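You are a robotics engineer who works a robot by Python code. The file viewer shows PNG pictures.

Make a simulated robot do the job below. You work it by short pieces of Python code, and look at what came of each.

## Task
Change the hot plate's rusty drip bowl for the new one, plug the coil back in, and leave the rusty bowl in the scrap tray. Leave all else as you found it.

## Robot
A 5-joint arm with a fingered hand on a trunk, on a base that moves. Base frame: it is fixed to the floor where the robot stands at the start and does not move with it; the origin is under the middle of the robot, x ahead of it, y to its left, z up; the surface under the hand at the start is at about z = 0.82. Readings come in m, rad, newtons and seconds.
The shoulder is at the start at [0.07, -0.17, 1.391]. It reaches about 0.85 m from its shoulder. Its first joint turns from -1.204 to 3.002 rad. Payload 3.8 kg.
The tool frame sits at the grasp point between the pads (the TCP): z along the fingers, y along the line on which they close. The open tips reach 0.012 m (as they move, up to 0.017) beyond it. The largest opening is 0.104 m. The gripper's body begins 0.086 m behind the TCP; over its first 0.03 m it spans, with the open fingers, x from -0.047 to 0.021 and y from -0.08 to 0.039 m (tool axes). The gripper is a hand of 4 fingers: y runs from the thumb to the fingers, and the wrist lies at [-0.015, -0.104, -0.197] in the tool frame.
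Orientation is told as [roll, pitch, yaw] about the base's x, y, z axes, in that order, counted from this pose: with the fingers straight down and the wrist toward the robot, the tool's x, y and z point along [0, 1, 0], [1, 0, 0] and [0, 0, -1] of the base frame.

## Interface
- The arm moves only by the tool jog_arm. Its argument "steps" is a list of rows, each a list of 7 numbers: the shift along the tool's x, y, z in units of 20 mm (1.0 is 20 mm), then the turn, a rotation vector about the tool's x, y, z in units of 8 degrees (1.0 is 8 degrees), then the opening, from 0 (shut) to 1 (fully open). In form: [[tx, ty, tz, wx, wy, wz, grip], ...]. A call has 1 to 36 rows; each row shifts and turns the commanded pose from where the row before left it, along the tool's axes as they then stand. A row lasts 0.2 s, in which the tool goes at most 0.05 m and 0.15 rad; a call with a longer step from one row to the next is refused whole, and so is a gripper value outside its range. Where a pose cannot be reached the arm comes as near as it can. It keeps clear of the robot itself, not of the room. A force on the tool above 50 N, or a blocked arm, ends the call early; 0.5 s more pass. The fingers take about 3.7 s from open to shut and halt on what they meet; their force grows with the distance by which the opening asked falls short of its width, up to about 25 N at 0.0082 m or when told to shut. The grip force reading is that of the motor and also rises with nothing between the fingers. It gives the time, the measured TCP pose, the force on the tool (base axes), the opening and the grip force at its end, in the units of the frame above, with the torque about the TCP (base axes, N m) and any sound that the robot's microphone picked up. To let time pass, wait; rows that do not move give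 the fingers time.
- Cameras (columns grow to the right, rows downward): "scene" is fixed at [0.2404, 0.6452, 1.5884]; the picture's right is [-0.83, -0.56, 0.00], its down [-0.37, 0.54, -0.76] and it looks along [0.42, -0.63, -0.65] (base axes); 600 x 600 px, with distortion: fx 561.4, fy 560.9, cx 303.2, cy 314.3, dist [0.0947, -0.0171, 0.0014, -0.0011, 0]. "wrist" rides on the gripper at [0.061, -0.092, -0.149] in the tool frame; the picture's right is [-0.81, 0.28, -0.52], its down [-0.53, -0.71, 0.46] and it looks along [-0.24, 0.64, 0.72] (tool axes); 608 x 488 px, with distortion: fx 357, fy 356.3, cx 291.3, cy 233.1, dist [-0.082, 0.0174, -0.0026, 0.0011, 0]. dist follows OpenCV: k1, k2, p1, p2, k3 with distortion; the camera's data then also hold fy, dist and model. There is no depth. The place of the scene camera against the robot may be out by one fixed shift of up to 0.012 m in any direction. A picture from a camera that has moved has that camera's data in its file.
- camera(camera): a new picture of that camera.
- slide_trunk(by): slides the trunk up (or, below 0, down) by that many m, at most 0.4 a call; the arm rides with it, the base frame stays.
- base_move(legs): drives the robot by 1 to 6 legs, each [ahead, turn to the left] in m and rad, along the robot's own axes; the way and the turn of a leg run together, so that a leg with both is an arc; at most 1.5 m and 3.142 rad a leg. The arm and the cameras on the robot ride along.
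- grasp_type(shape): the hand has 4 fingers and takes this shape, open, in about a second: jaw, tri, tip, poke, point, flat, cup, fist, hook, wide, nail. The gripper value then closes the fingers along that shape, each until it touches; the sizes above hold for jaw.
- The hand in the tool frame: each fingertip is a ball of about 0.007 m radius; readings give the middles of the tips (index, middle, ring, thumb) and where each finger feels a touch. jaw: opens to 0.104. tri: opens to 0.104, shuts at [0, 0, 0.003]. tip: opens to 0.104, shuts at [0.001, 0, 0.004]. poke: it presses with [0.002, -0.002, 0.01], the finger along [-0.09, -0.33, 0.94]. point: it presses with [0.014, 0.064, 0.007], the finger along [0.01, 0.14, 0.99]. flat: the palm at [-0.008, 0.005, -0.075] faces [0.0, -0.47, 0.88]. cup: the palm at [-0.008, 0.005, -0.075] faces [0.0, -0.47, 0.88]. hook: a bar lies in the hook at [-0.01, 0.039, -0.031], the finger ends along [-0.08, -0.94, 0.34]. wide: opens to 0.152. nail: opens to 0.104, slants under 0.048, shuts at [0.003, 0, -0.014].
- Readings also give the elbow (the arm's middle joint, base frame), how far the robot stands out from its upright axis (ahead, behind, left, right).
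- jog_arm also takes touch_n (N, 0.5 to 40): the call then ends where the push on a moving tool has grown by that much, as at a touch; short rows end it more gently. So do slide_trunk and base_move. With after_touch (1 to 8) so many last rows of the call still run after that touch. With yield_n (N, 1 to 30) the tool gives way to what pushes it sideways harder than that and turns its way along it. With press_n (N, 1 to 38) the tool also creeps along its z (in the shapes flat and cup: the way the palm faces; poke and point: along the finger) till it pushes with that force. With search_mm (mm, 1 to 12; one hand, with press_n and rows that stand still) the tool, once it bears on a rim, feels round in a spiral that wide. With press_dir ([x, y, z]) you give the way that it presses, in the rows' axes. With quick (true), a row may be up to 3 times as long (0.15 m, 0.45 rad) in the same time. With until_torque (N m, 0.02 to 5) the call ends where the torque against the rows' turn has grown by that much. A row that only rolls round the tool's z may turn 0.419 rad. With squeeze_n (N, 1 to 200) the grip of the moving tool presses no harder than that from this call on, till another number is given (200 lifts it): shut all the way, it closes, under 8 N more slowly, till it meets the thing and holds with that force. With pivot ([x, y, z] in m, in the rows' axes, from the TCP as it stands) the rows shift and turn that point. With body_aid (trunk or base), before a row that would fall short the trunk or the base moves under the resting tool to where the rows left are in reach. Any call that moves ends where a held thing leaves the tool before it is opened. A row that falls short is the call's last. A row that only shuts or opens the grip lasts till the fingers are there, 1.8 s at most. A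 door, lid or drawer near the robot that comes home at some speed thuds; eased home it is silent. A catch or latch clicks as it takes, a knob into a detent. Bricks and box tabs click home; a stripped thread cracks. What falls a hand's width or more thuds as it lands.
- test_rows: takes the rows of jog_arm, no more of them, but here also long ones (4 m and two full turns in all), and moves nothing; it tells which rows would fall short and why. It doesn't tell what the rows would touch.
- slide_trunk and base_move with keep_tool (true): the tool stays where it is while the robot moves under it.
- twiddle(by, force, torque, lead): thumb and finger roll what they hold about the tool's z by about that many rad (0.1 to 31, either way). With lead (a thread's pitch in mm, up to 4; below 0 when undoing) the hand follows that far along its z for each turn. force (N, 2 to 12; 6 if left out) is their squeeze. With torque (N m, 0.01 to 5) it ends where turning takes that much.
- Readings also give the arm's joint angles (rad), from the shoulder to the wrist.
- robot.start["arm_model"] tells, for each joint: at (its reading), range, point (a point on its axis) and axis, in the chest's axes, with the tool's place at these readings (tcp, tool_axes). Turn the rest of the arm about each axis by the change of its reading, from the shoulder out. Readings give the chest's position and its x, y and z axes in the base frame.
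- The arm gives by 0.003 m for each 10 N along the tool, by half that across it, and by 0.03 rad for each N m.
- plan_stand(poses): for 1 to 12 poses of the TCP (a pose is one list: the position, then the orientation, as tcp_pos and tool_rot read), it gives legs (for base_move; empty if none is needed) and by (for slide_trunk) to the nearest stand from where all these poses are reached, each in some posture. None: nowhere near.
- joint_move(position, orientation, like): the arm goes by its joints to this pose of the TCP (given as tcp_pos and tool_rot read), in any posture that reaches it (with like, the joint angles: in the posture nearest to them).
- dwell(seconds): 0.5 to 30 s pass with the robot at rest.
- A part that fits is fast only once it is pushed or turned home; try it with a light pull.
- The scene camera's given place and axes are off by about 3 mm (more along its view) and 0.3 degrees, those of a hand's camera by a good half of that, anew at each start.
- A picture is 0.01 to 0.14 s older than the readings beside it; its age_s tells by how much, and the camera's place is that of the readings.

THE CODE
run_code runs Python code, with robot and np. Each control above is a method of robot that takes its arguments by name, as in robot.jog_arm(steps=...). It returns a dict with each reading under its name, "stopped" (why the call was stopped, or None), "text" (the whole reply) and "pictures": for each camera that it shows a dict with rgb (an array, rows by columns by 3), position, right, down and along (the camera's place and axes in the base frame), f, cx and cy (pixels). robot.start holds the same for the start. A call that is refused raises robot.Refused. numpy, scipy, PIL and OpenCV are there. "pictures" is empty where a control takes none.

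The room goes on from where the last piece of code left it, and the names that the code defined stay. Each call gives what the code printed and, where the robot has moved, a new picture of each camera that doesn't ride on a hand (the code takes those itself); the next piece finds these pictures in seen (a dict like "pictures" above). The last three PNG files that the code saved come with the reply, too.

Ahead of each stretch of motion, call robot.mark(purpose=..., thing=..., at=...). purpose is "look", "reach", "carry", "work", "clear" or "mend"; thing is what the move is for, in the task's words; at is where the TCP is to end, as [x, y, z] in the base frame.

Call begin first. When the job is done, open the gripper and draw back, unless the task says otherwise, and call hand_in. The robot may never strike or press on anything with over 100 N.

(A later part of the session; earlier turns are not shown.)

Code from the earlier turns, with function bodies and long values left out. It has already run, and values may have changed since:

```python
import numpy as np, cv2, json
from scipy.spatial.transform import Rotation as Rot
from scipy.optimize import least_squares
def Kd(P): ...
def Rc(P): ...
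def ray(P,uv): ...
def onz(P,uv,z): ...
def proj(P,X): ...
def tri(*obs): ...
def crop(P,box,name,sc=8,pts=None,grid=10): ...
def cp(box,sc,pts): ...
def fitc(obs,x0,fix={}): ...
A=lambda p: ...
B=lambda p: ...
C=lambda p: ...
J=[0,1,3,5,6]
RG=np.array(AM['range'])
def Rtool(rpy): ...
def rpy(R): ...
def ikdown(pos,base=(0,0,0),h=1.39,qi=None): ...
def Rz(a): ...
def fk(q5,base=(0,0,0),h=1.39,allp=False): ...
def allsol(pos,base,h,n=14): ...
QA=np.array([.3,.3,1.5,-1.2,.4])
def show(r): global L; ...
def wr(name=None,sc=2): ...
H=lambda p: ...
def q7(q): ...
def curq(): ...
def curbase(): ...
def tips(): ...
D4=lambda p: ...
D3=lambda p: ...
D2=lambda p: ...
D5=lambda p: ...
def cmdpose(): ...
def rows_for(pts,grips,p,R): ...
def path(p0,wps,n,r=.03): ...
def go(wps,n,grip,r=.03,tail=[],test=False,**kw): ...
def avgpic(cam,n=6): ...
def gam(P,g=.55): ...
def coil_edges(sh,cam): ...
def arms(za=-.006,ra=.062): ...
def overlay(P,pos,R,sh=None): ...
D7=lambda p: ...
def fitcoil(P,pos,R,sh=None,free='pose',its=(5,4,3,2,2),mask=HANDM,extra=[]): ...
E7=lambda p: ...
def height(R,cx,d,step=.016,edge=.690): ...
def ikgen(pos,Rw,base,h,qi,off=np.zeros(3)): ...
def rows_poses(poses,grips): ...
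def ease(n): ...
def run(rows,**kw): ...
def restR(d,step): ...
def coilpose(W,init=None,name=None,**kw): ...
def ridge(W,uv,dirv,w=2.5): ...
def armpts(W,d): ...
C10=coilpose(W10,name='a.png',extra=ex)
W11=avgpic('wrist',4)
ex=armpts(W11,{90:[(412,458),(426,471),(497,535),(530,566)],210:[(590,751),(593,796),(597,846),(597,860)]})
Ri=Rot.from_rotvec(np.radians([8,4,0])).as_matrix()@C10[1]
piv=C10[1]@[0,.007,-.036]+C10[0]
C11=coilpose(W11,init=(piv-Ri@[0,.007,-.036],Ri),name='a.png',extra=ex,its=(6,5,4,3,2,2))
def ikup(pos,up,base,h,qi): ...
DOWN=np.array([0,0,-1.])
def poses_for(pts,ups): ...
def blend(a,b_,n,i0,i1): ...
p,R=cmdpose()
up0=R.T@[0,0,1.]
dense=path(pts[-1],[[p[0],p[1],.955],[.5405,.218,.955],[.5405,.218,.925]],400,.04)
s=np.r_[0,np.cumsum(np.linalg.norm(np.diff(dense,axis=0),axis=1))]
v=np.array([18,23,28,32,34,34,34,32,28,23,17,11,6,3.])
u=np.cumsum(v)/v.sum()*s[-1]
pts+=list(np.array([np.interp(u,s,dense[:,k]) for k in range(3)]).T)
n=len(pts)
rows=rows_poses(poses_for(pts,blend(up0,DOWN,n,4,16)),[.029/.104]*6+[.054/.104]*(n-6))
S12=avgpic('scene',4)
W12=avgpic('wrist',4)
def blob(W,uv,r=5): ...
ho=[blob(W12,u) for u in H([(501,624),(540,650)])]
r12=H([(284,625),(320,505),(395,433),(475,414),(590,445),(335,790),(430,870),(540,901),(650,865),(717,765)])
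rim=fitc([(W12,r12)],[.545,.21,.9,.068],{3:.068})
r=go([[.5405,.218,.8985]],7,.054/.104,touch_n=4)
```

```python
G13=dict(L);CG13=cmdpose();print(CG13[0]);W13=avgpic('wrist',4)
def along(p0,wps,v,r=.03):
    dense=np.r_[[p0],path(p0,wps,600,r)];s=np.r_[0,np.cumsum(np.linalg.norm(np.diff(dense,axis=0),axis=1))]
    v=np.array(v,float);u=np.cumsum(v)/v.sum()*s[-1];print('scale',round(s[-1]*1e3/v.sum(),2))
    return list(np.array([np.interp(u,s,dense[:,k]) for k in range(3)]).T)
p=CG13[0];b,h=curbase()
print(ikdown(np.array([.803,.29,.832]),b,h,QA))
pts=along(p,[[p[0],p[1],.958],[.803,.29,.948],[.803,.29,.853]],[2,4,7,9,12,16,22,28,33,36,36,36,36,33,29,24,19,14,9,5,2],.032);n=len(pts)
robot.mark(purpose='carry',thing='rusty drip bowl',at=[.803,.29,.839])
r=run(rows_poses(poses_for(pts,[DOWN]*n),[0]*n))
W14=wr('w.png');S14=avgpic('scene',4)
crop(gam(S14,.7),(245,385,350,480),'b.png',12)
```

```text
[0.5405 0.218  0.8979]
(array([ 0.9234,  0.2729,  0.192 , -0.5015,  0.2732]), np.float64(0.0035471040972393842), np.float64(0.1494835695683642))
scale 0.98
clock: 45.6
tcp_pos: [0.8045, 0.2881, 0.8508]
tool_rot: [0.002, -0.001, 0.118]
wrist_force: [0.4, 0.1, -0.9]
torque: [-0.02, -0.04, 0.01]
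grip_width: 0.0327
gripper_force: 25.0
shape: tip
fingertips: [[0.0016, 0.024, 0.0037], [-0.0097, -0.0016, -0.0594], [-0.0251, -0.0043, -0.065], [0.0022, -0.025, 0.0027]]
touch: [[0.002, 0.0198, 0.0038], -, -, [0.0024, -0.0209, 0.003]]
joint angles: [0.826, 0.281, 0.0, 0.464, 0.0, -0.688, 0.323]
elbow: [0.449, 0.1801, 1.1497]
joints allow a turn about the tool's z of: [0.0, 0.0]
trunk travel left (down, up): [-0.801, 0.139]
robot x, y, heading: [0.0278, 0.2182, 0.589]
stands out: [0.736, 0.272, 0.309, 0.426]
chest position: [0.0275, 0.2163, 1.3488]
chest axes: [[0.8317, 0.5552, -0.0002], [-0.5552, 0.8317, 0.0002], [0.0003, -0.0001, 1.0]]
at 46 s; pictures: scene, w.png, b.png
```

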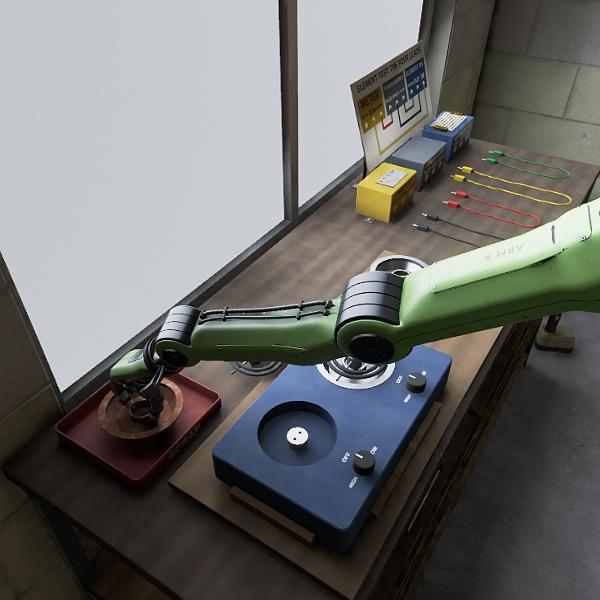

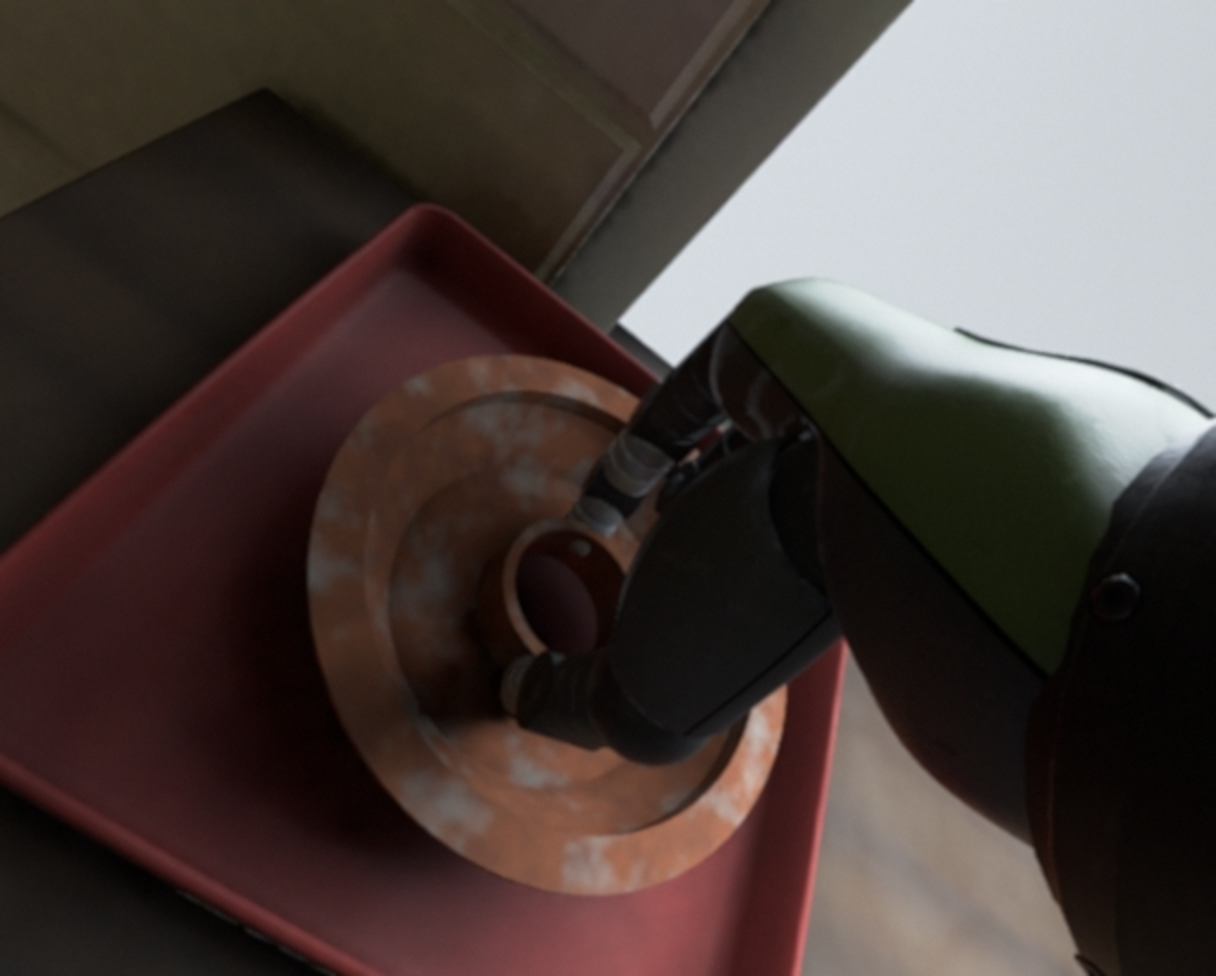

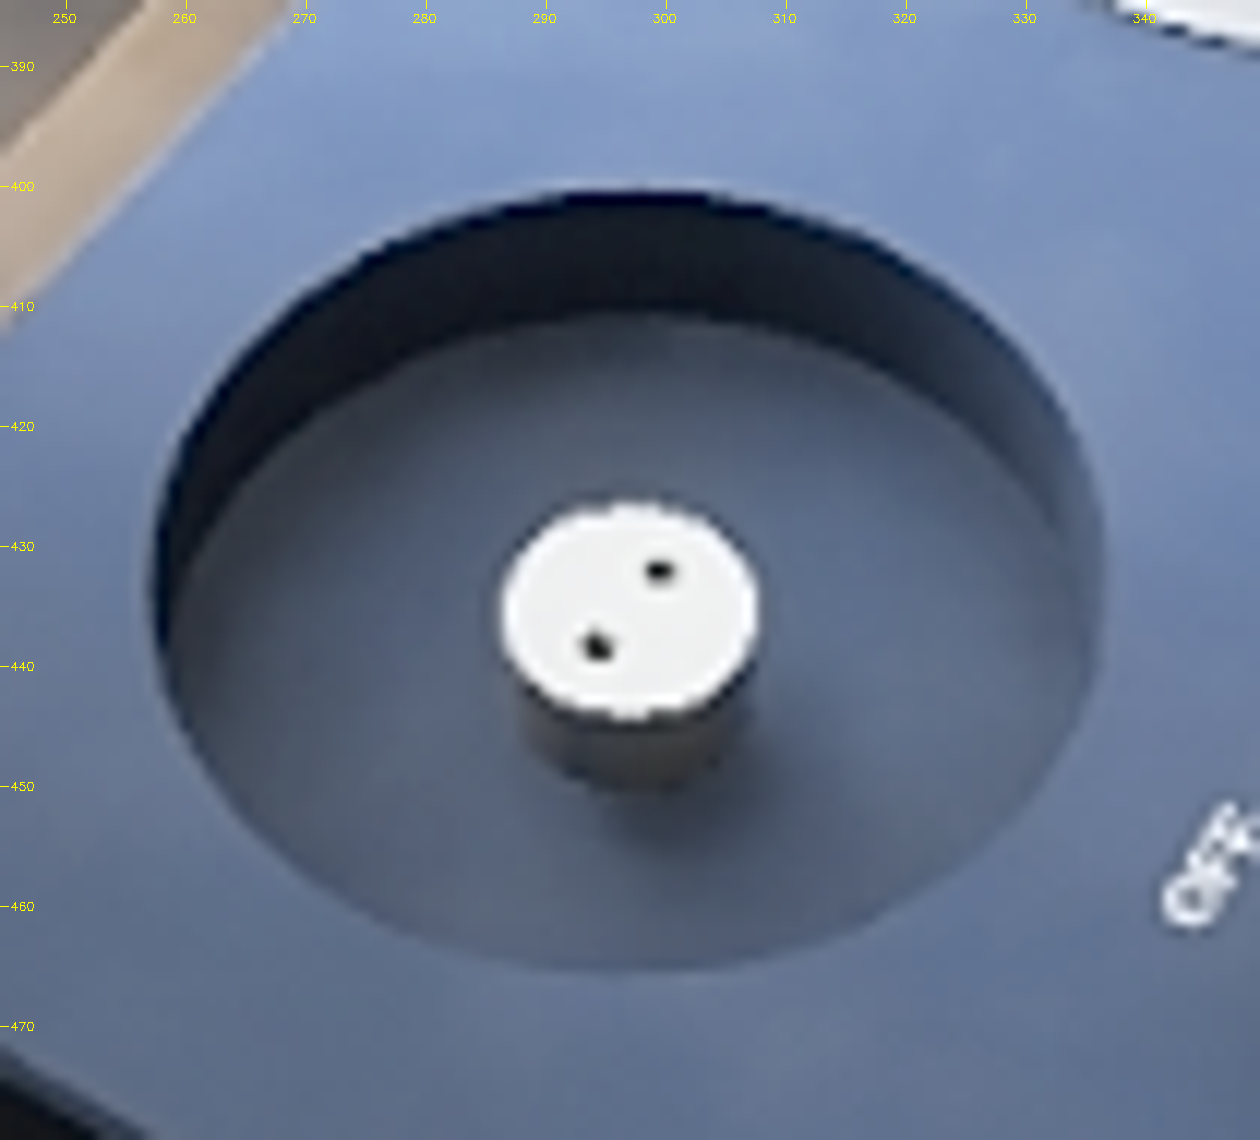

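```python
r=show(robot.slide_trunk(by=-.02,touch_n=2))
if r['stopped'] and L['tcp_pos'][2]<.845:
    robot.mark(purpose='clear',thing='rusty drip bowl',at=[.803,.29,.89])
    show(robot.jog_arm(steps=[[0,0,0,0,0,0,.054/.104]]))
W15=wr('w.png')
b,h=curbase()
for hd in (0,5,10,15):
    print(hd,[ikdown(np.array([.613,-.284,z]),(b[0],b[1],np.radians(hd)),h,QA) for z in (.85,.955)])
```

```text
clock: 47.3
tcp_pos: [0.8044, 0.2881, 0.8393]
tool_rot: [0.0, -0.003, 0.118]
wrist_force: [1.3, -0.1, 0.0]
torque: [-0.06, 0.03, 0.0]
grip_width: 0.0327
gripper_force: 25.1
shape: tip
fingertips: [[0.0016, 0.024, 0.0037], [-0.0097, -0.0016, -0.0594], [-0.0251, -0.0043, -0.065], [0.0011, -0.0251, 0.0033]]
touch: [[0.0018, 0.0208, 0.0039], -, -, [0.0017, -0.0204, 0.0023]]
joint angles: [0.819, 0.283, 0.0, 0.482, 0.0, -0.698, 0.325]
elbow: [0.4487, 0.1814, 1.1308]
trunk travel left (down, up): [-0.788, 0.152]
robot x, y, heading: [0.0278, 0.2182, 0.589]
stands out: [0.736, 0.272, 0.309, 0.427]
chest position: [0.0266, 0.2153, 1.3344]
chest axes: [[0.8317, 0.5552, -0.0003], [-0.5552, 0.8317, 0.0002], [0.0004, 0.0, 1.0]]
stopped: the force on the tool changed by as much as was asked; the commanded pose is now the measured one
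clock: 48.7
tcp_pos: [0.8039, 0.2882, 0.8391]
tool_rot: [0.0, -0.001, 0.118]
wrist_force: [-0.6, -0.3, -0.3]
mean force: [0.02, -0.07, 0.17]
torque: [-0.01, -0.02, -0.04]
grip_width: 0.0555
gripper_force: 0.1
shape: tip
fingertips: [[0.0001, 0.035, 0.0044], [-0.0087, -0.0035, -0.0483], [-0.0252, -0.0072, -0.0559], [0.0001, -0.0348, 0.0025]]
joint angles: [0.819, 0.281, 0.0, 0.48, 0.0, -0.698, 0.325]
elbow: [0.4487, 0.1814, 1.1308]
joints allow a turn about the tool's z of: [0.0, 0.0]
trunk travel left (down, up): [-0.788, 0.152]
robot x, y, heading: [0.0278, 0.2182, 0.589]
stands out: [0.74, 0.272, 0.309, 0.427]
chest position: [0.0263, 0.2152, 1.3343]
chest axes: [[0.8317, 0.5552, -0.0001], [-0.5552, 0.8317, 0.0002], [0.0001, -0.0001, 1.0]]
0 [(array([ 0.5272,  0.499 ,  0.9171, -1.0018,  0.7579]), np.float64(5.999999966256849e-09), np.float64(-0.9149466413069842)), (array([ 0.5615,  0.5585,  1.2169, -1.3898,  0.8414]), np.float64(6.016868870101131e-09), np.float64(-1.0504861556737963))]
5 [(array([ 0.4584,  0.583 ,  0.9535, -1.0809,  0.9625]), np.float64(6.0000013953611624e-09), np.float64(-1.0504565940498287)), (array([ 0.5144,  0.6496,  1.2174, -1.4851,  1.0658]), np.float64(5.999999896922197e-09), np.float64(-1.2358906896902562))]
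10 [(array([ 0.4117,  0.657 ,  0.9456, -1.18  ,  1.1951]), np.float64(6.01050141475886e-09), np.float64(-1.237118286444729)), (array([ 0.4994,  0.726 ,  1.1589, -1.604 ,  1.3194]), np.float64(6.001843747180175e-09), np.float64(-1.487274430064814))]
15 [(array([ 0.4208,  0.7139,  0.8511, -1.2997,  1.4558]), np.float64(6.000000022546594e-09), np.float64(-1.5057413021189867)), (array([ 0.5507,  0.7835,  0.9923, -1.7294,  1.601 ]), np.float64(6.001815239604733e-09), np.float64(-1.8275385455237654))]
at 49 s; pictures: scene, w.png
```

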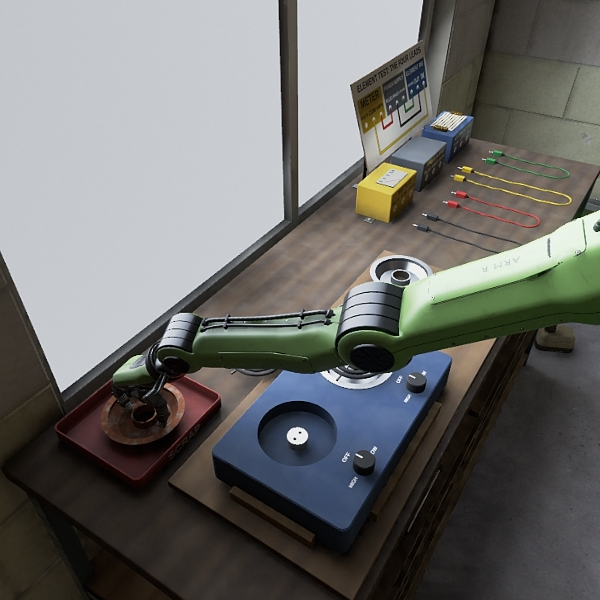

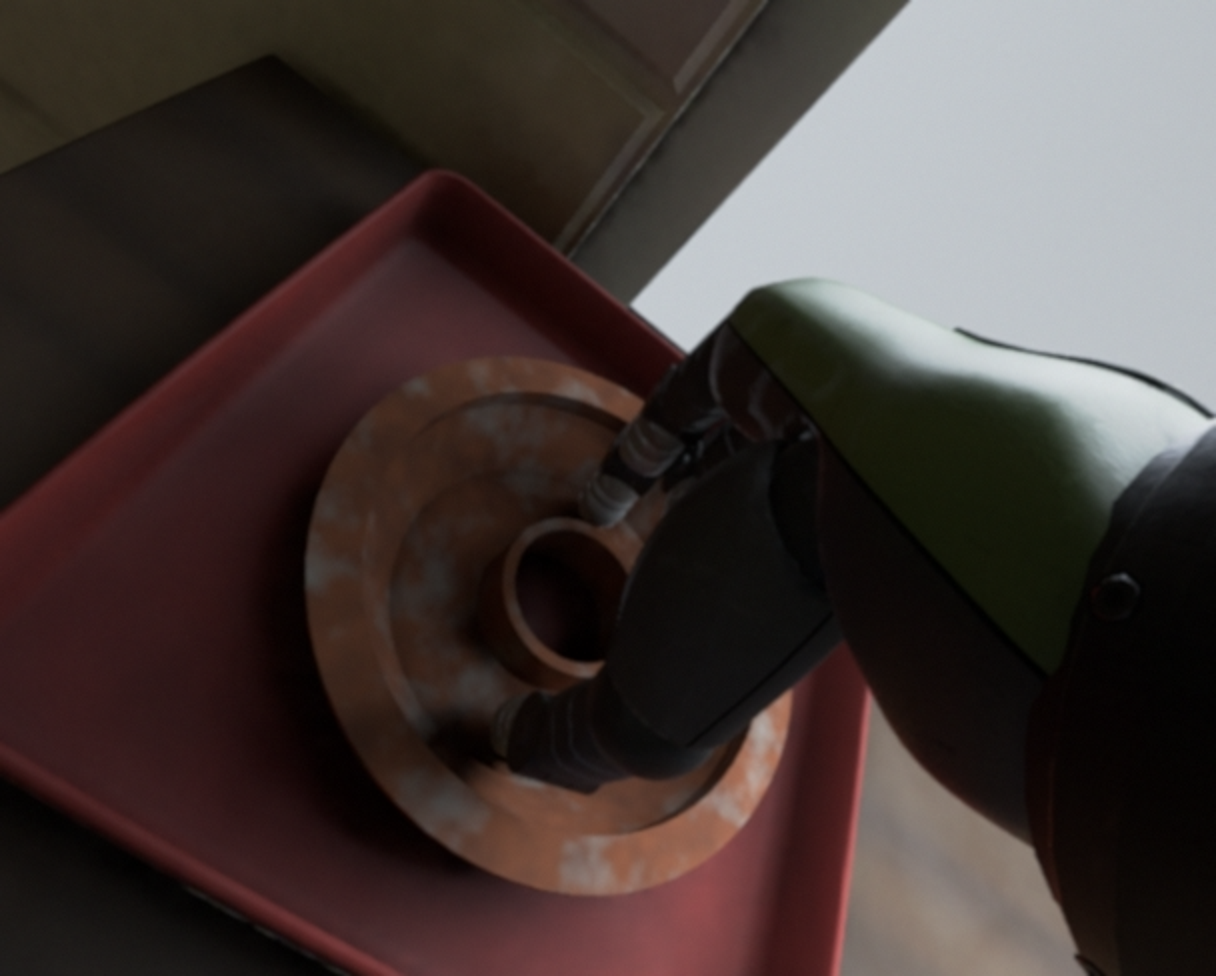

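```python
b,h=curbase();dturn=np.radians(3)-b[2]
NB=np.array([.6135,-.284,0]);bc=np.array([b[0],b[1],0])
pre=bc+Rz(-dturn)@(NB-bc)+[0,0,.935];print(pre)
p,R=cmdpose()
pts=along(p,[[p[0],p[1],.93],pre],[4,10,17,25,33,38,40,40,36,28,18,8],.05);n=len(pts)
robot.mark(purpose='reach',thing='new drip bowl',at=[.6135,-.284,.852])
r=run(rows_poses(poses_for(pts,[DOWN]*n),[.056/.104]*n))
assert r and not r['stopped']
W16=wr()
r=show(robot.base_move(legs=[[0,float(dturn)]]));assert not r['stopped']
W17=wr('w.png')
crop(W17,(100,220,340,470),'a.png',5)
```

```text
[0.7861 0.0861 0.935 ]
scale 0.93
clock: 51.4
tcp_pos: [0.7879, 0.0872, 0.9338]
tool_rot: [0.003, -0.004, -0.594]
wrist_force: [0.5, 0.3, 1.1]
torque: [0.0, 0.0, 0.0]
grip_width: 0.056
gripper_force: 0.2
shape: tip
fingertips: [[0.0001, 0.035, 0.0044], [-0.0093, -0.0039, -0.0473], [-0.0246, -0.0069, -0.0545], [0.0002, -0.0365, 0.0023]]
joint angles: [0.508, 0.602, 0.0, 1.189, 0.0, -1.375, 0.97]
elbow: [0.42, 0.0443, 1.1059]
joints allow a turn about the tool's z of: [0.0, 0.0]
trunk travel left (down, up): [-0.788, 0.152]
robot x, y, heading: [0.0278, 0.2182, 0.589]
stands out: [0.596, 0.272, 0.309, 0.58]
chest position: [0.0264, 0.2151, 1.3343]
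chest axes: [[0.8317, 0.5553, 0.0], [-0.5553, 0.8317, 0.0003], [0.0002, -0.0002, 1.0]]
clock: 53.5
tcp_pos: [0.6168, -0.2797, 0.935]
tool_rot: [0.003, -0.002, -1.124]
wrist_force: [0.5, 0.4, -0.2]
torque: [0.03, -0.03, 0.01]
grip_width: 0.056
gripper_force: 0.2
shape: tip
fingertips: [[0.0001, 0.035, 0.0044], [-0.0093, -0.0039, -0.0473], [-0.0246, -0.0069, -0.0545], [0.0002, -0.0365, 0.0023]]
joint angles: [0.508, 0.602, 0.0, 1.19, 0.0, -1.379, 0.969]
elbow: [0.2778, -0.1354, 1.101]
trunk travel left (down, up): [-0.787, 0.153]
robot x, y, heading: [0.0261, 0.22, 0.055]
stands out: [0.596, 0.272, 0.309, 0.58]
chest position: [0.0264, 0.2154, 1.3343]
chest axes: [[0.9984, 0.0565, -0.0002], [-0.0565, 0.9984, 0.0], [0.0002, 0.0, 1.0]]
at 53 s; pictures: scene, w.png, a.png
```

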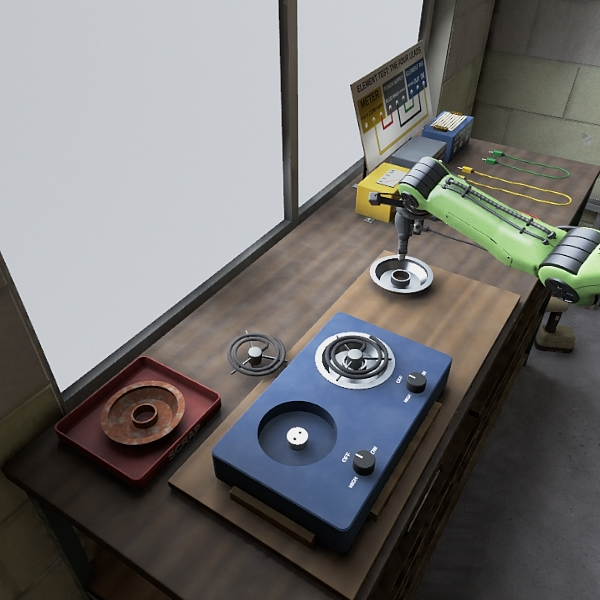

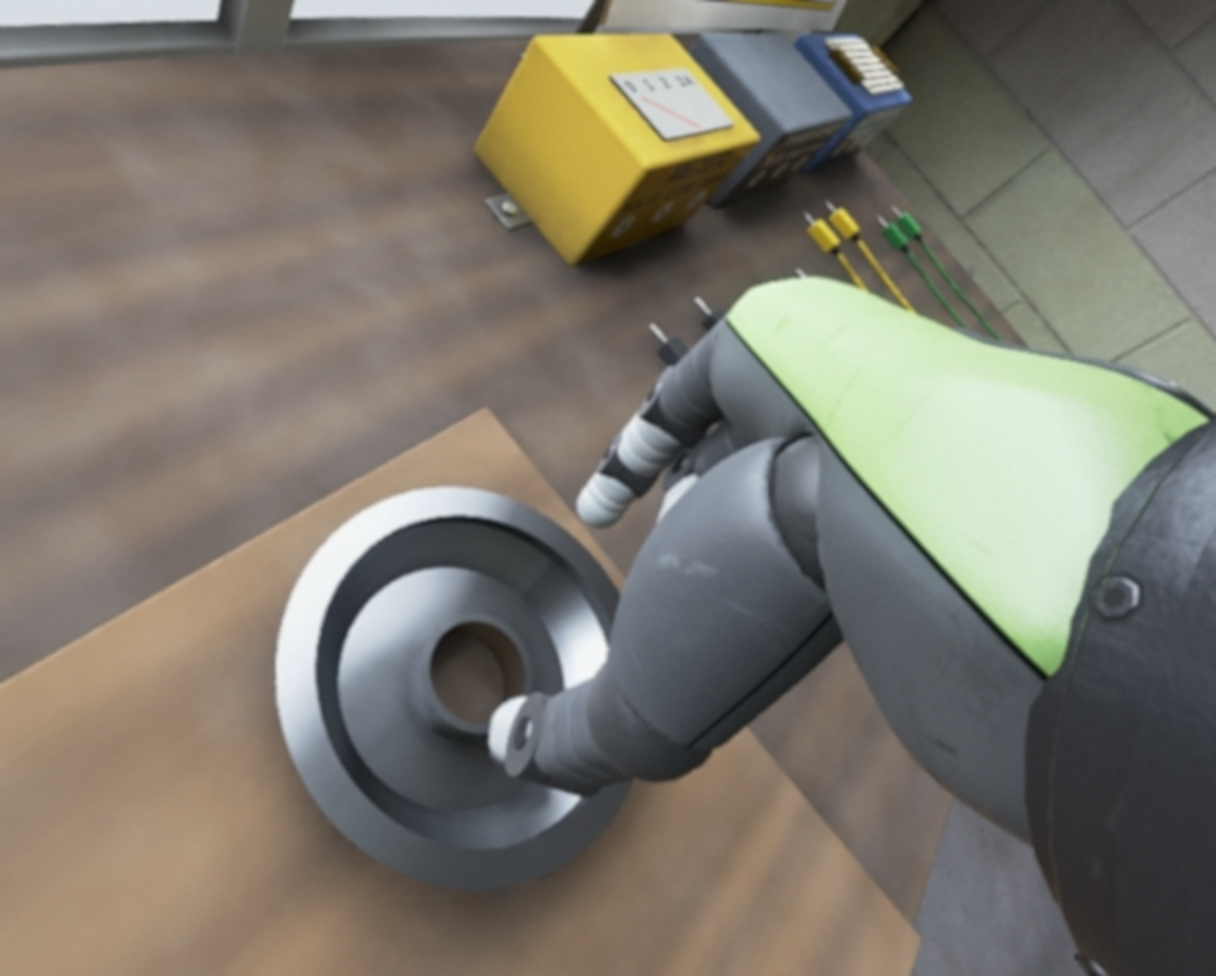

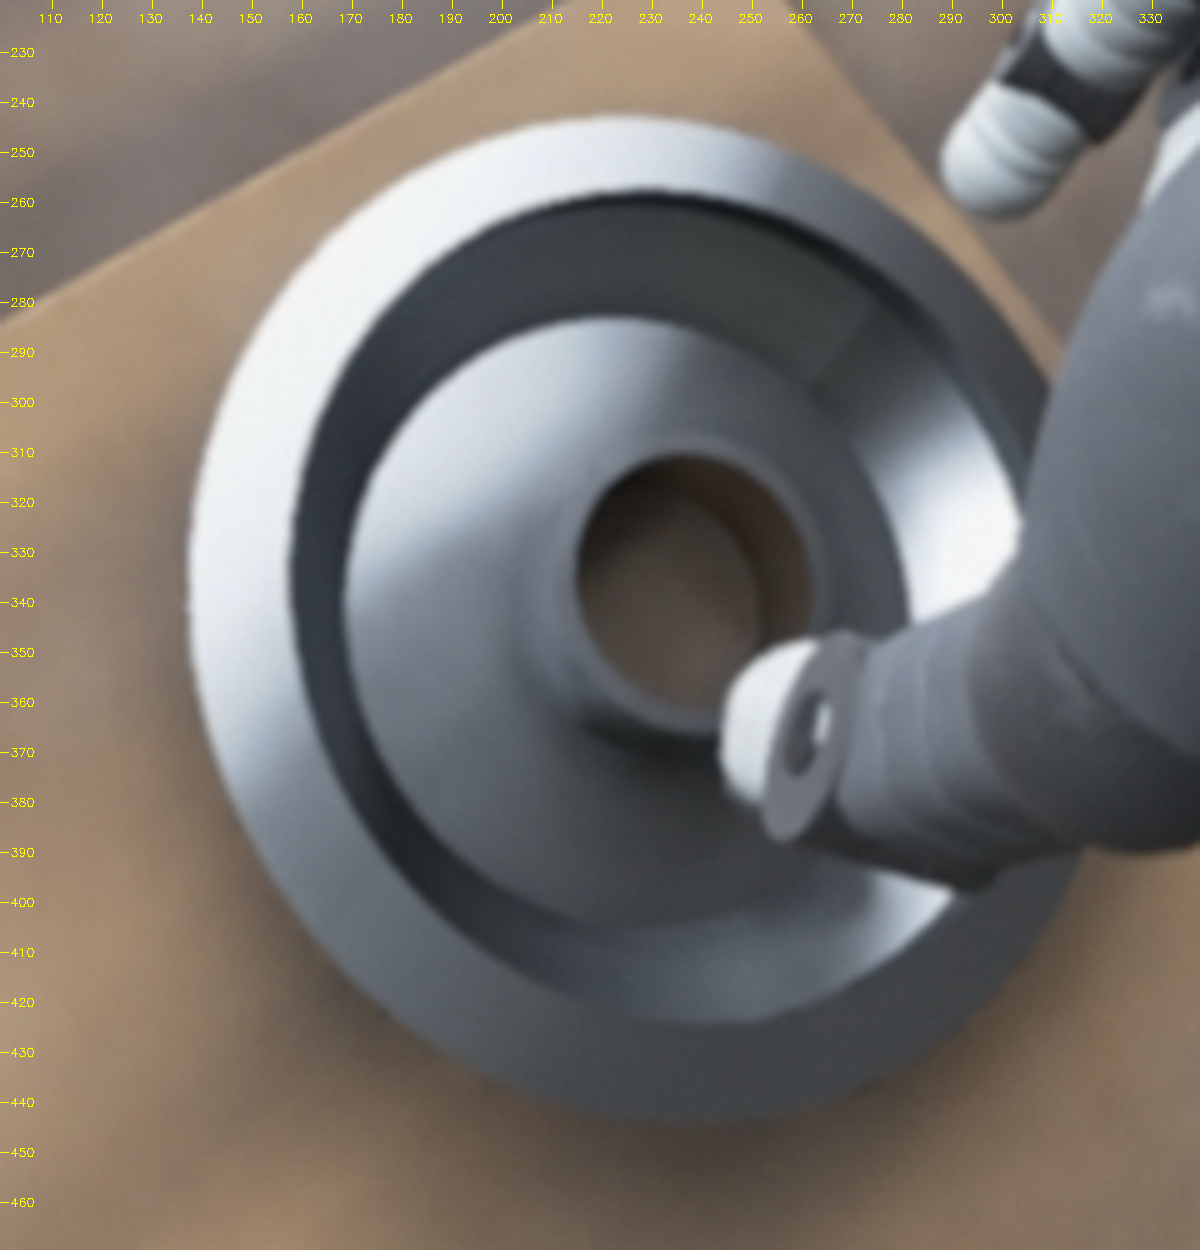

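```python
r17=cp((100,220),5,[(188,595),(250,335),(420,165),(620,115),(860,190),(1040,370),(280,890),(470,1072),(690,1130),(900,1075),(1060,890)])
nb,sd=fitc([(W17,r17)],[.613,-.284,.862,.068],{3:.068});print(nb,sd)
p,R=cmdpose();print(p,L['tcp_pos'])
assert np.linalg.norm(nb[:3]-[.6135,-.284,.862])<.006
tg=np.array([nb[0],nb[1],.8530])+np.r_[(p-L['tcp_pos'])[:2]*.7,0];print(tg)
pts=along(p,[[tg[0],tg[1],.895],tg],[5,11,14,14,12,9,7,5,3,2],.02);n=len(pts)
r=run(rows_poses(poses_for(pts,[DOWN]*n),[.056/.104]*n))
W18=wr('w.png')
```

```text
[ 0.6124 -0.2868  0.8616  0.068 ] 0.00047
[ 0.6157 -0.2797  0.935 ] [0.6168, -0.2797, 0.935]
[ 0.6116 -0.2868  0.853 ]
scale 1.01
clock: 55.9
tcp_pos: [0.6142, -0.2859, 0.8543]
tool_rot: [-0.002, 0.001, -1.011]
wrist_force: [-0.1, -0.3, -0.3]
torque: [-0.03, 0.01, -0.06]
grip_width: 0.056
gripper_force: 0.1
shape: tip
fingertips: [[0.0001, 0.035, 0.0044], [-0.0093, -0.0039, -0.0473], [-0.0246, -0.0069, -0.0545], [0.0002, -0.0365, 0.0023]]
joint angles: [0.482, 0.56, 0.0, 0.951, 0.0, -1.066, 0.897]
elbow: [0.2777, -0.1205, 1.0922]
joints allow a turn about the tool's z of: [0.0, 0.0]
trunk travel left (down, up): [-0.787, 0.153]
robot x, y, heading: [0.0261, 0.22, 0.057]
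stands out: [0.595, 0.272, 0.309, 0.587]
chest position: [0.0264, 0.2151, 1.3343]
chest axes: [[0.9984, 0.0572, -0.0002], [-0.0572, 0.9984, 0.0002], [0.0002, -0.0002, 1.0]]
at 56 s; pictures: scene, w.png
```

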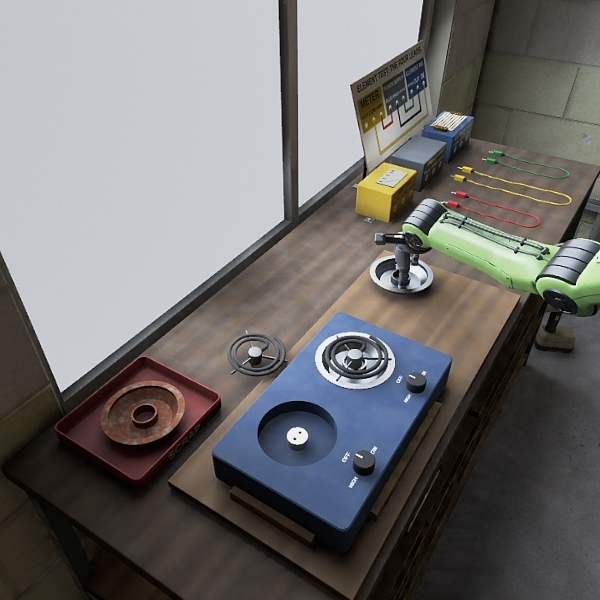

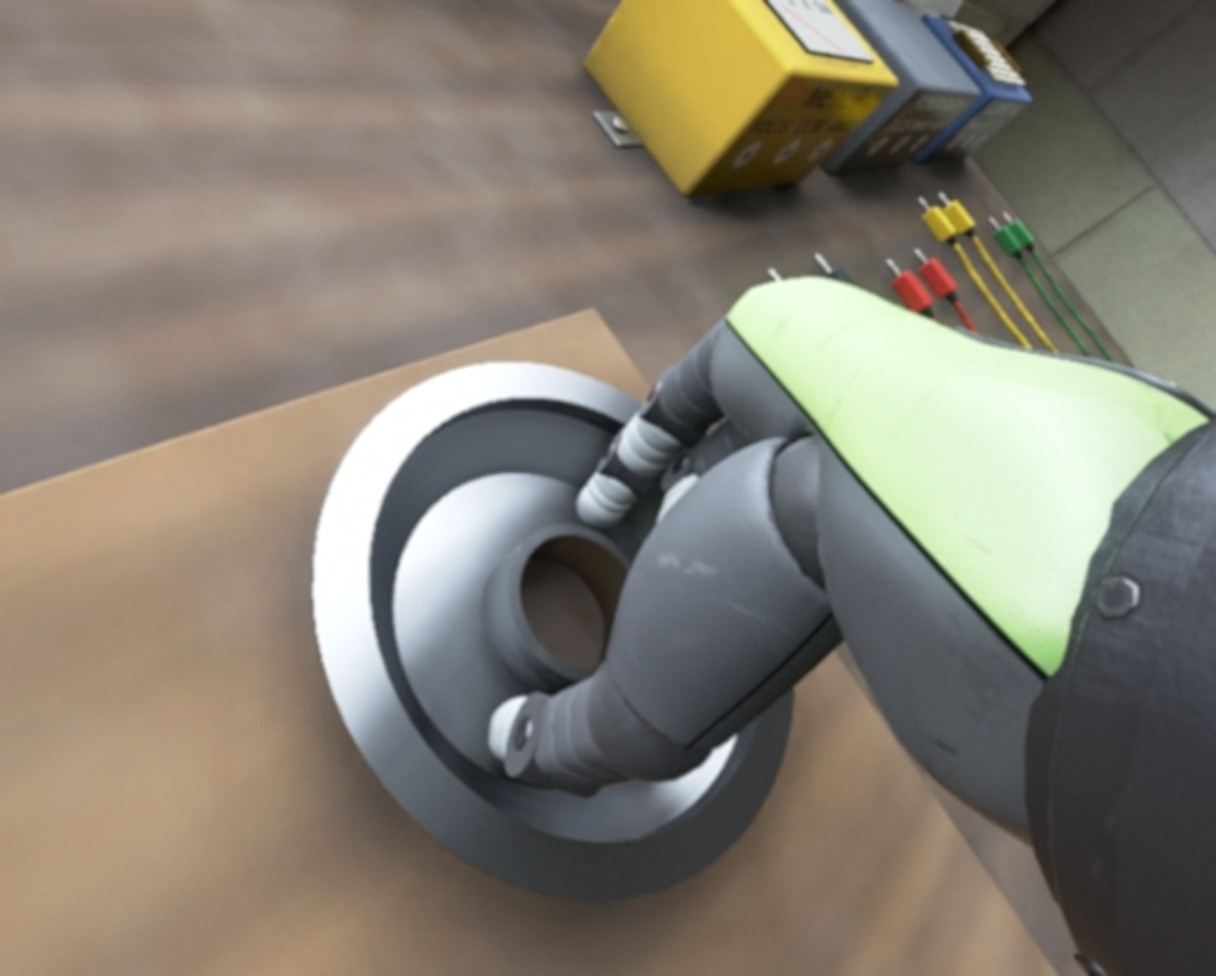

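```python
r13=H([(305,580),(335,460),(410,385),(505,358),(630,395),(350,750),(470,868),(600,898),(720,852),(790,700)])
r18=H([(313,580),(343,460),(418,386),(510,361),(635,397),(356,750),(475,868),(603,901),(725,852),(793,705)])
def intool(W,pts,G):
    c,sd=fitc([(W,pts)],[*G['tcp_pos'],.068],{3:.068});return Rtool(G['tool_rot']).T@(c[:3]-G['tcp_pos']),c,sd
a13=intool(W13,r13,G13);a18=intool(W18,r18,L);print(a13,a18)
p,R=cmdpose();d=a18[0]-np.array([0,a13[0][1],-.0092]);print(d);assert np.linalg.norm(d)<.005
tg=p+R@d
rows=rows_poses(poses_for([(p+tg)/2,tg],[DOWN]*2),[.052/.104,.048/.104])+[[0,0,0,0,0,0,0]]
r=run(rows)
W19=wr('w.png')
```

```text
(array([ 0.0017, -0.0001, -0.0088]), array([0.5397, 0.2186, 0.9058, 0.068 ]), 0.00029) (array([-0.001 , -0.0002, -0.0076]), array([ 0.6132, -0.2863,  0.8619,  0.068 ]), 0.00033)
[-0.001  -0.0001  0.0016]
clock: 57.2
tcp_pos: [0.6118, -0.2872, 0.8527]
tool_rot: [-0.002, -0.001, -1.011]
wrist_force: [0.0, 0.1, 1.9]
torque: [0.01, 0.0, 0.03]
grip_width: 0.036
gripper_force: 11.8
shape: tip
fingertips: [[-0.001, 0.0254, 0.0027], [-0.0086, -0.0037, -0.0551], [-0.0253, -0.006, -0.0636], [-0.0013, -0.0249, 0.0029]]
touch: [[-0.0017, 0.022, 0.0045], -, -, [-0.0015, -0.0216, 0.0029]]
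joint angles: [0.48, 0.562, 0.0, 0.946, 0.0, -1.059, 0.897]
elbow: [0.2777, -0.1205, 1.0922]
joints allow a turn about the tool's z of: [0.0, 0.0]
trunk travel left (down, up): [-0.787, 0.153]
robot x, y, heading: [0.0261, 0.22, 0.057]
stands out: [0.594, 0.272, 0.309, 0.588]
chest position: [0.0273, 0.2165, 1.3347]
chest axes: [[0.9984, 0.0572, 0.0001], [-0.0572, 0.9984, 0.0], [-0.0001, 0.0, 1.0]]
at 57 s; pictures: scene, w.png
```

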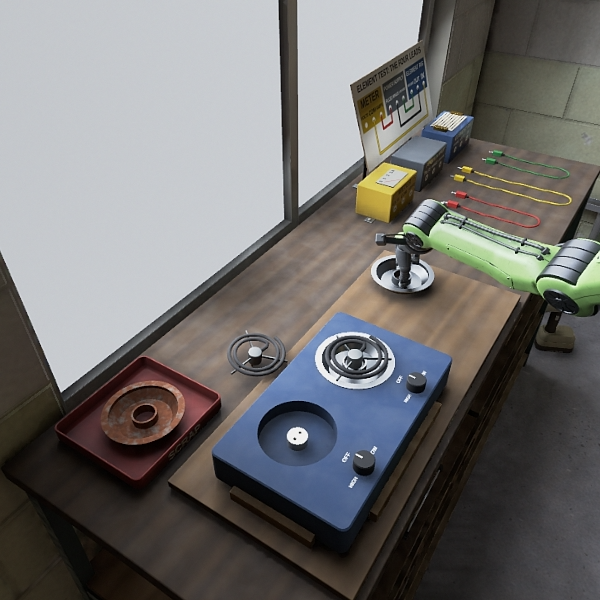

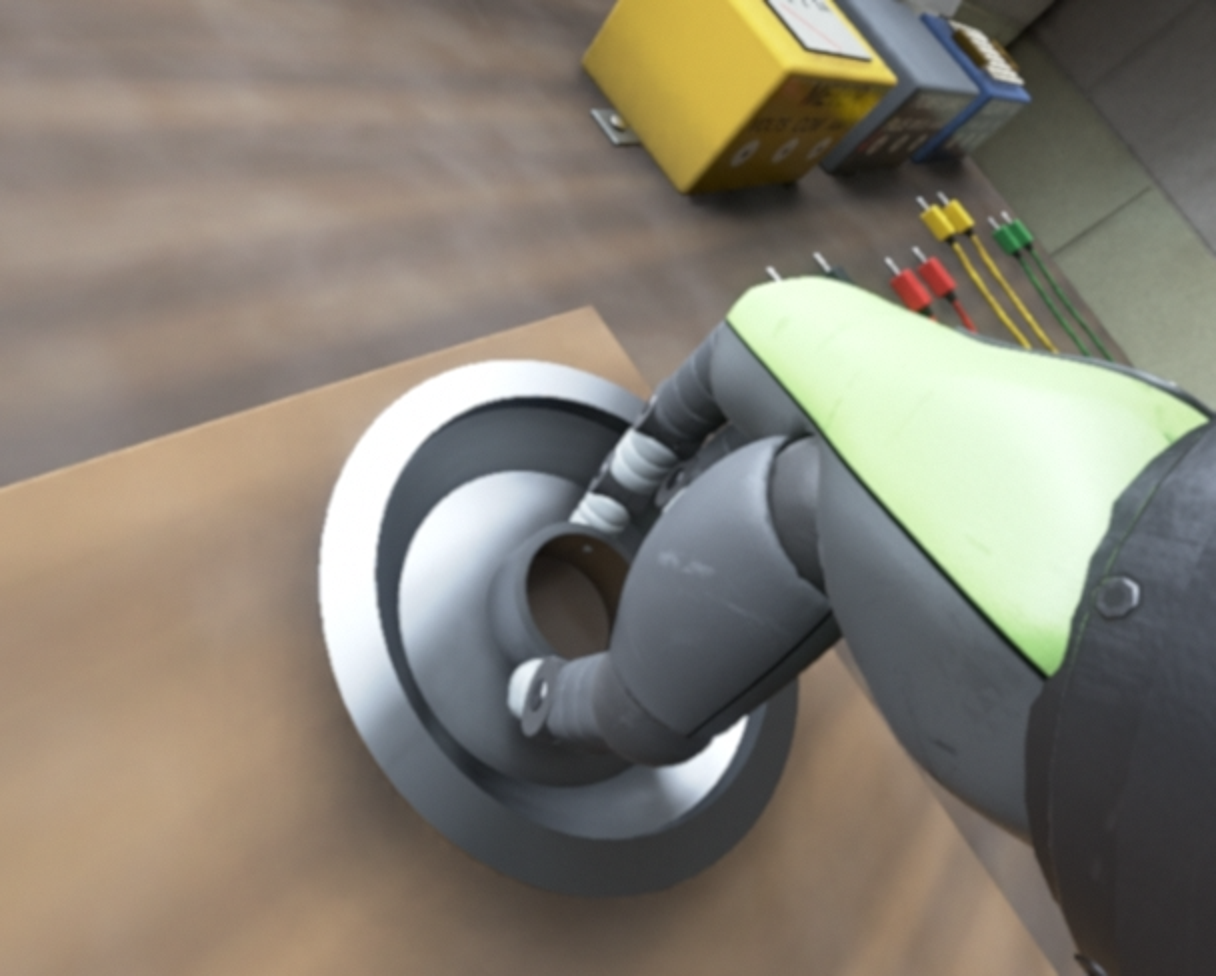

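```python
b,h=curbase()
RS=Rz(np.radians(1.0));PS=np.array([.5408,.218,.9186])
def relyaw(pos,Rc_,base,h):
    def res(q):
        p,R=fk(q,base,h);return np.r_[p+R@[0,0,-.003]-pos,.3*(R[:,2]+Rc_[:,2])]
    o=least_squares(res,QA,bounds=(RG[J,0],RG[J,1]));p,R=fk(o.x,base,h);y=Rc_.T@R[:,1]
    return np.degrees(np.arctan2(y[1],y[0])),o.x,np.linalg.norm(o.fun)
for hd in (15,20,25,30,34,38,42,46):
    B_=(b[0],b[1],np.radians(hd))
    f=lambda r:f'{r[0]:.1f}(el{r[1][2]:.2f},w{r[1][3]:.2f})' if r[2]<1e-3 else 'X'
    print(hd,'park',[(hh,f(relyaw(*C11,B_,hh))) for hh in (1.334,1.38,1.42,1.44)],'\n    socket',[(hh,f(relyaw(PS,RS,B_,hh))) for hh in (1.39,1.334,1.29,1.26)])
```

```text
15 park [(1.334, '1.9(el1.18,w-0.87)'), (1.38, '3.3(el0.99,w-0.70)'), (1.42, '4.5(el0.74,w-0.51)'), (1.44, '5.0(el0.56,w-0.38)')] 
    socket [(1.39, '18.1(el1.84,w-1.24)'), (1.334, '18.6(el1.99,w-1.44)'), (1.29, '19.1(el2.08,w-1.60)'), (1.26, '19.3(el2.13,w-1.71)')]
20 park [(1.334, '-1.2(el1.25,w-0.91)'), (1.38, '1.0(el1.07,w-0.73)'), (1.42, '2.7(el0.85,w-0.55)'), (1.44, '3.5(el0.70,w-0.44)')] 
    socket [(1.39, '15.3(el1.89,w-1.25)'), (1.334, '14.9(el2.04,w-1.45)'), (1.29, '14.5(el2.14,w-1.61)'), (1.26, '14.2(el2.19,w-1.72)')]
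25 park [(1.334, '-4.7(el1.31,w-0.95)'), (1.38, '-1.5(el1.13,w-0.76)'), (1.42, '0.9(el0.93,w-0.59)'), (1.44, '1.9(el0.79,w-0.49)')] 
    socket [(1.39, '12.6(el1.94,w-1.26)'), (1.334, '11.0(el2.09,w-1.46)'), (1.29, '9.6(el2.19,w-1.63)'), (1.26, '8.8(el2.24,w-1.75)')]
30 park [(1.334, '-9.1(el1.36,w-0.99)'), (1.38, '-4.5(el1.19,w-0.80)'), (1.42, '-1.1(el0.99,w-0.62)'), (1.44, '0.3(el0.87,w-0.52)')] 
    socket [(1.39, '9.9(el1.98,w-1.27)'), (1.334, '6.9(el2.13,w-1.48)'), (1.29, '4.4(el2.23,w-1.66)'), (1.26, '2.7(el2.29,w-1.79)')]
34 park [(1.334, '-13.6(el1.39,w-1.04)'), (1.38, '-7.2(el1.22,w-0.83)'), (1.42, '-2.8(el1.03,w-0.64)'), (1.44, '-1.0(el0.92,w-0.54)')] 
    socket [(1.39, '7.6(el2.01,w-1.28)'), (1.334, '3.2(el2.16,w-1.51)'), (1.29, '-0.5(el2.26,w-1.70)'), (1.26, '-2.9(el2.31,w-1.83)')]
38 park [(1.334, '-20.3(el1.40,w-1.11)'), (1.38, '-10.8(el1.25,w-0.86)'), (1.42, '-4.7(el1.07,w-0.66)'), (1.44, '-2.3(el0.95,w-0.55)')] 
    socket [(1.39, '5.2(el2.04,w-1.29)'), (1.334, '-1.2(el2.19,w-1.54)'), (1.29, '-6.5(el2.28,w-1.75)'), (1.26, '-9.8(el2.33,w-1.90)')]
42 park [(1.334, '-32.1(el1.39,w-1.24)'), (1.38, '-16.1(el1.27,w-0.92)'), (1.42, '-6.9(el1.09,w-0.68)'), (1.44, '-3.7(el0.98,w-0.56)')] 
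    socket [(1.39, '2.4(el2.06,w-1.30)'), (1.334, '-6.7(el2.21,w-1.60)'), (1.29, '-14.3(el2.30,w-1.84)'), (1.26, '-18.9(el2.34,w-2.00)')]
46 park [(1.334, '-76.6(el1.10,w-1.63)'), (1.38, '-27.1(el1.27,w-1.04)'), (1.42, '-10.0(el1.11,w-0.70)'), (1.44, '-5.1(el1.01,w-0.57)')] 
    socket [(1.39, '-1.0(el2.08,w-1.33)'), (1.334, '-15.0(el2.22,w-1.69)'), (1.29, '-26.1(el2.29,w-1.97)'), (1.26, 'X')]
at 57 s; pictures: none, as the robot has not moved
```

```python
robot.mark(purpose='carry',thing='new drip bowl',at=[.5405,.218,.897])
p,R=cmdpose();pts=along(p,[[p[0],p[1],.957]],[2,6,12,18,22,20,15,7]);n=len(pts)
r=run(rows_poses(poses_for(pts,[DOWN]*n),[0]*n));assert r and not r['stopped']
W20=wr('w0.png')
assert L['gripper_force']>8 and L['grip_width']>.03
r=show(robot.base_move(legs=[[0,float(np.radians(20)-curbase()[0][2])]]));assert not r['stopped']
W21=wr('w.png')
```

```text
scale 1.03
clock: 59.3
tcp_pos: [0.61, -0.2856, 0.9544]
tool_rot: [0.0, -0.003, -1.182]
wrist_force: [-0.5, -0.3, -0.9]
torque: [-0.01, 0.07, 0.01]
grip_width: 0.0321
gripper_force: 25.2
shape: tip
fingertips: [[-0.0008, 0.0227, 0.0028], [-0.0089, -0.002, -0.0588], [-0.0259, -0.0038, -0.0665], [0.0086, -0.0253, 0.003]]
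touch: [[-0.0008, 0.0201, 0.0039], -, -, [0.0071, -0.0204, 0.003]]
joint angles: [0.52, 0.627, 0.0, 1.232, 0.0, -1.459, 1.002]
elbow: [0.2797, -0.14, 1.1105]
joints allow a turn about the tool's z of: [0.0, 0.0]
trunk travel left (down, up): [-0.787, 0.153]
robot x, y, heading: [0.0261, 0.22, 0.057]
stands out: [0.594, 0.272, 0.309, 0.582]
chest position: [0.0275, 0.2162, 1.3347]
chest axes: [[0.9984, 0.0572, -0.0001], [-0.0572, 0.9984, 0.0003], [0.0001, -0.0003, 1.0]]
clock: 61.0
tcp_pos: [0.7268, -0.1048, 0.9562]
tool_rot: [0.002, 0.001, -0.909]
wrist_force: [-0.4, -0.1, -0.6]
torque: [0.04, 0.01, 0.0]
grip_width: 0.0351
gripper_force: 25.1
shape: tip
fingertips: [[0.0088, 0.0231, 0.0041], [-0.0089, -0.002, -0.0588], [-0.0259, -0.0038, -0.0665], [-0.0002, -0.0241, 0.0036]]
touch: [[0.0069, 0.0201, 0.0038], -, -, [0.0002, -0.0203, 0.0031]]
joint angles: [0.524, 0.627, 0.0, 1.229, 0.0, -1.461, 1.005]
elbow: [0.369, -0.0547, 1.1103]
trunk travel left (down, up): [-0.787, 0.153]
robot x, y, heading: [0.0238, 0.2184, 0.336]
stands out: [0.595, 0.272, 0.309, 0.583]
chest position: [0.0278, 0.2165, 1.3347]
chest axes: [[0.9436, 0.3312, -0.0003], [-0.3312, 0.9436, 0.0001], [0.0003, 0.0, 1.0]]
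at 61 s; pictures: scene, w0.png, w.png
```

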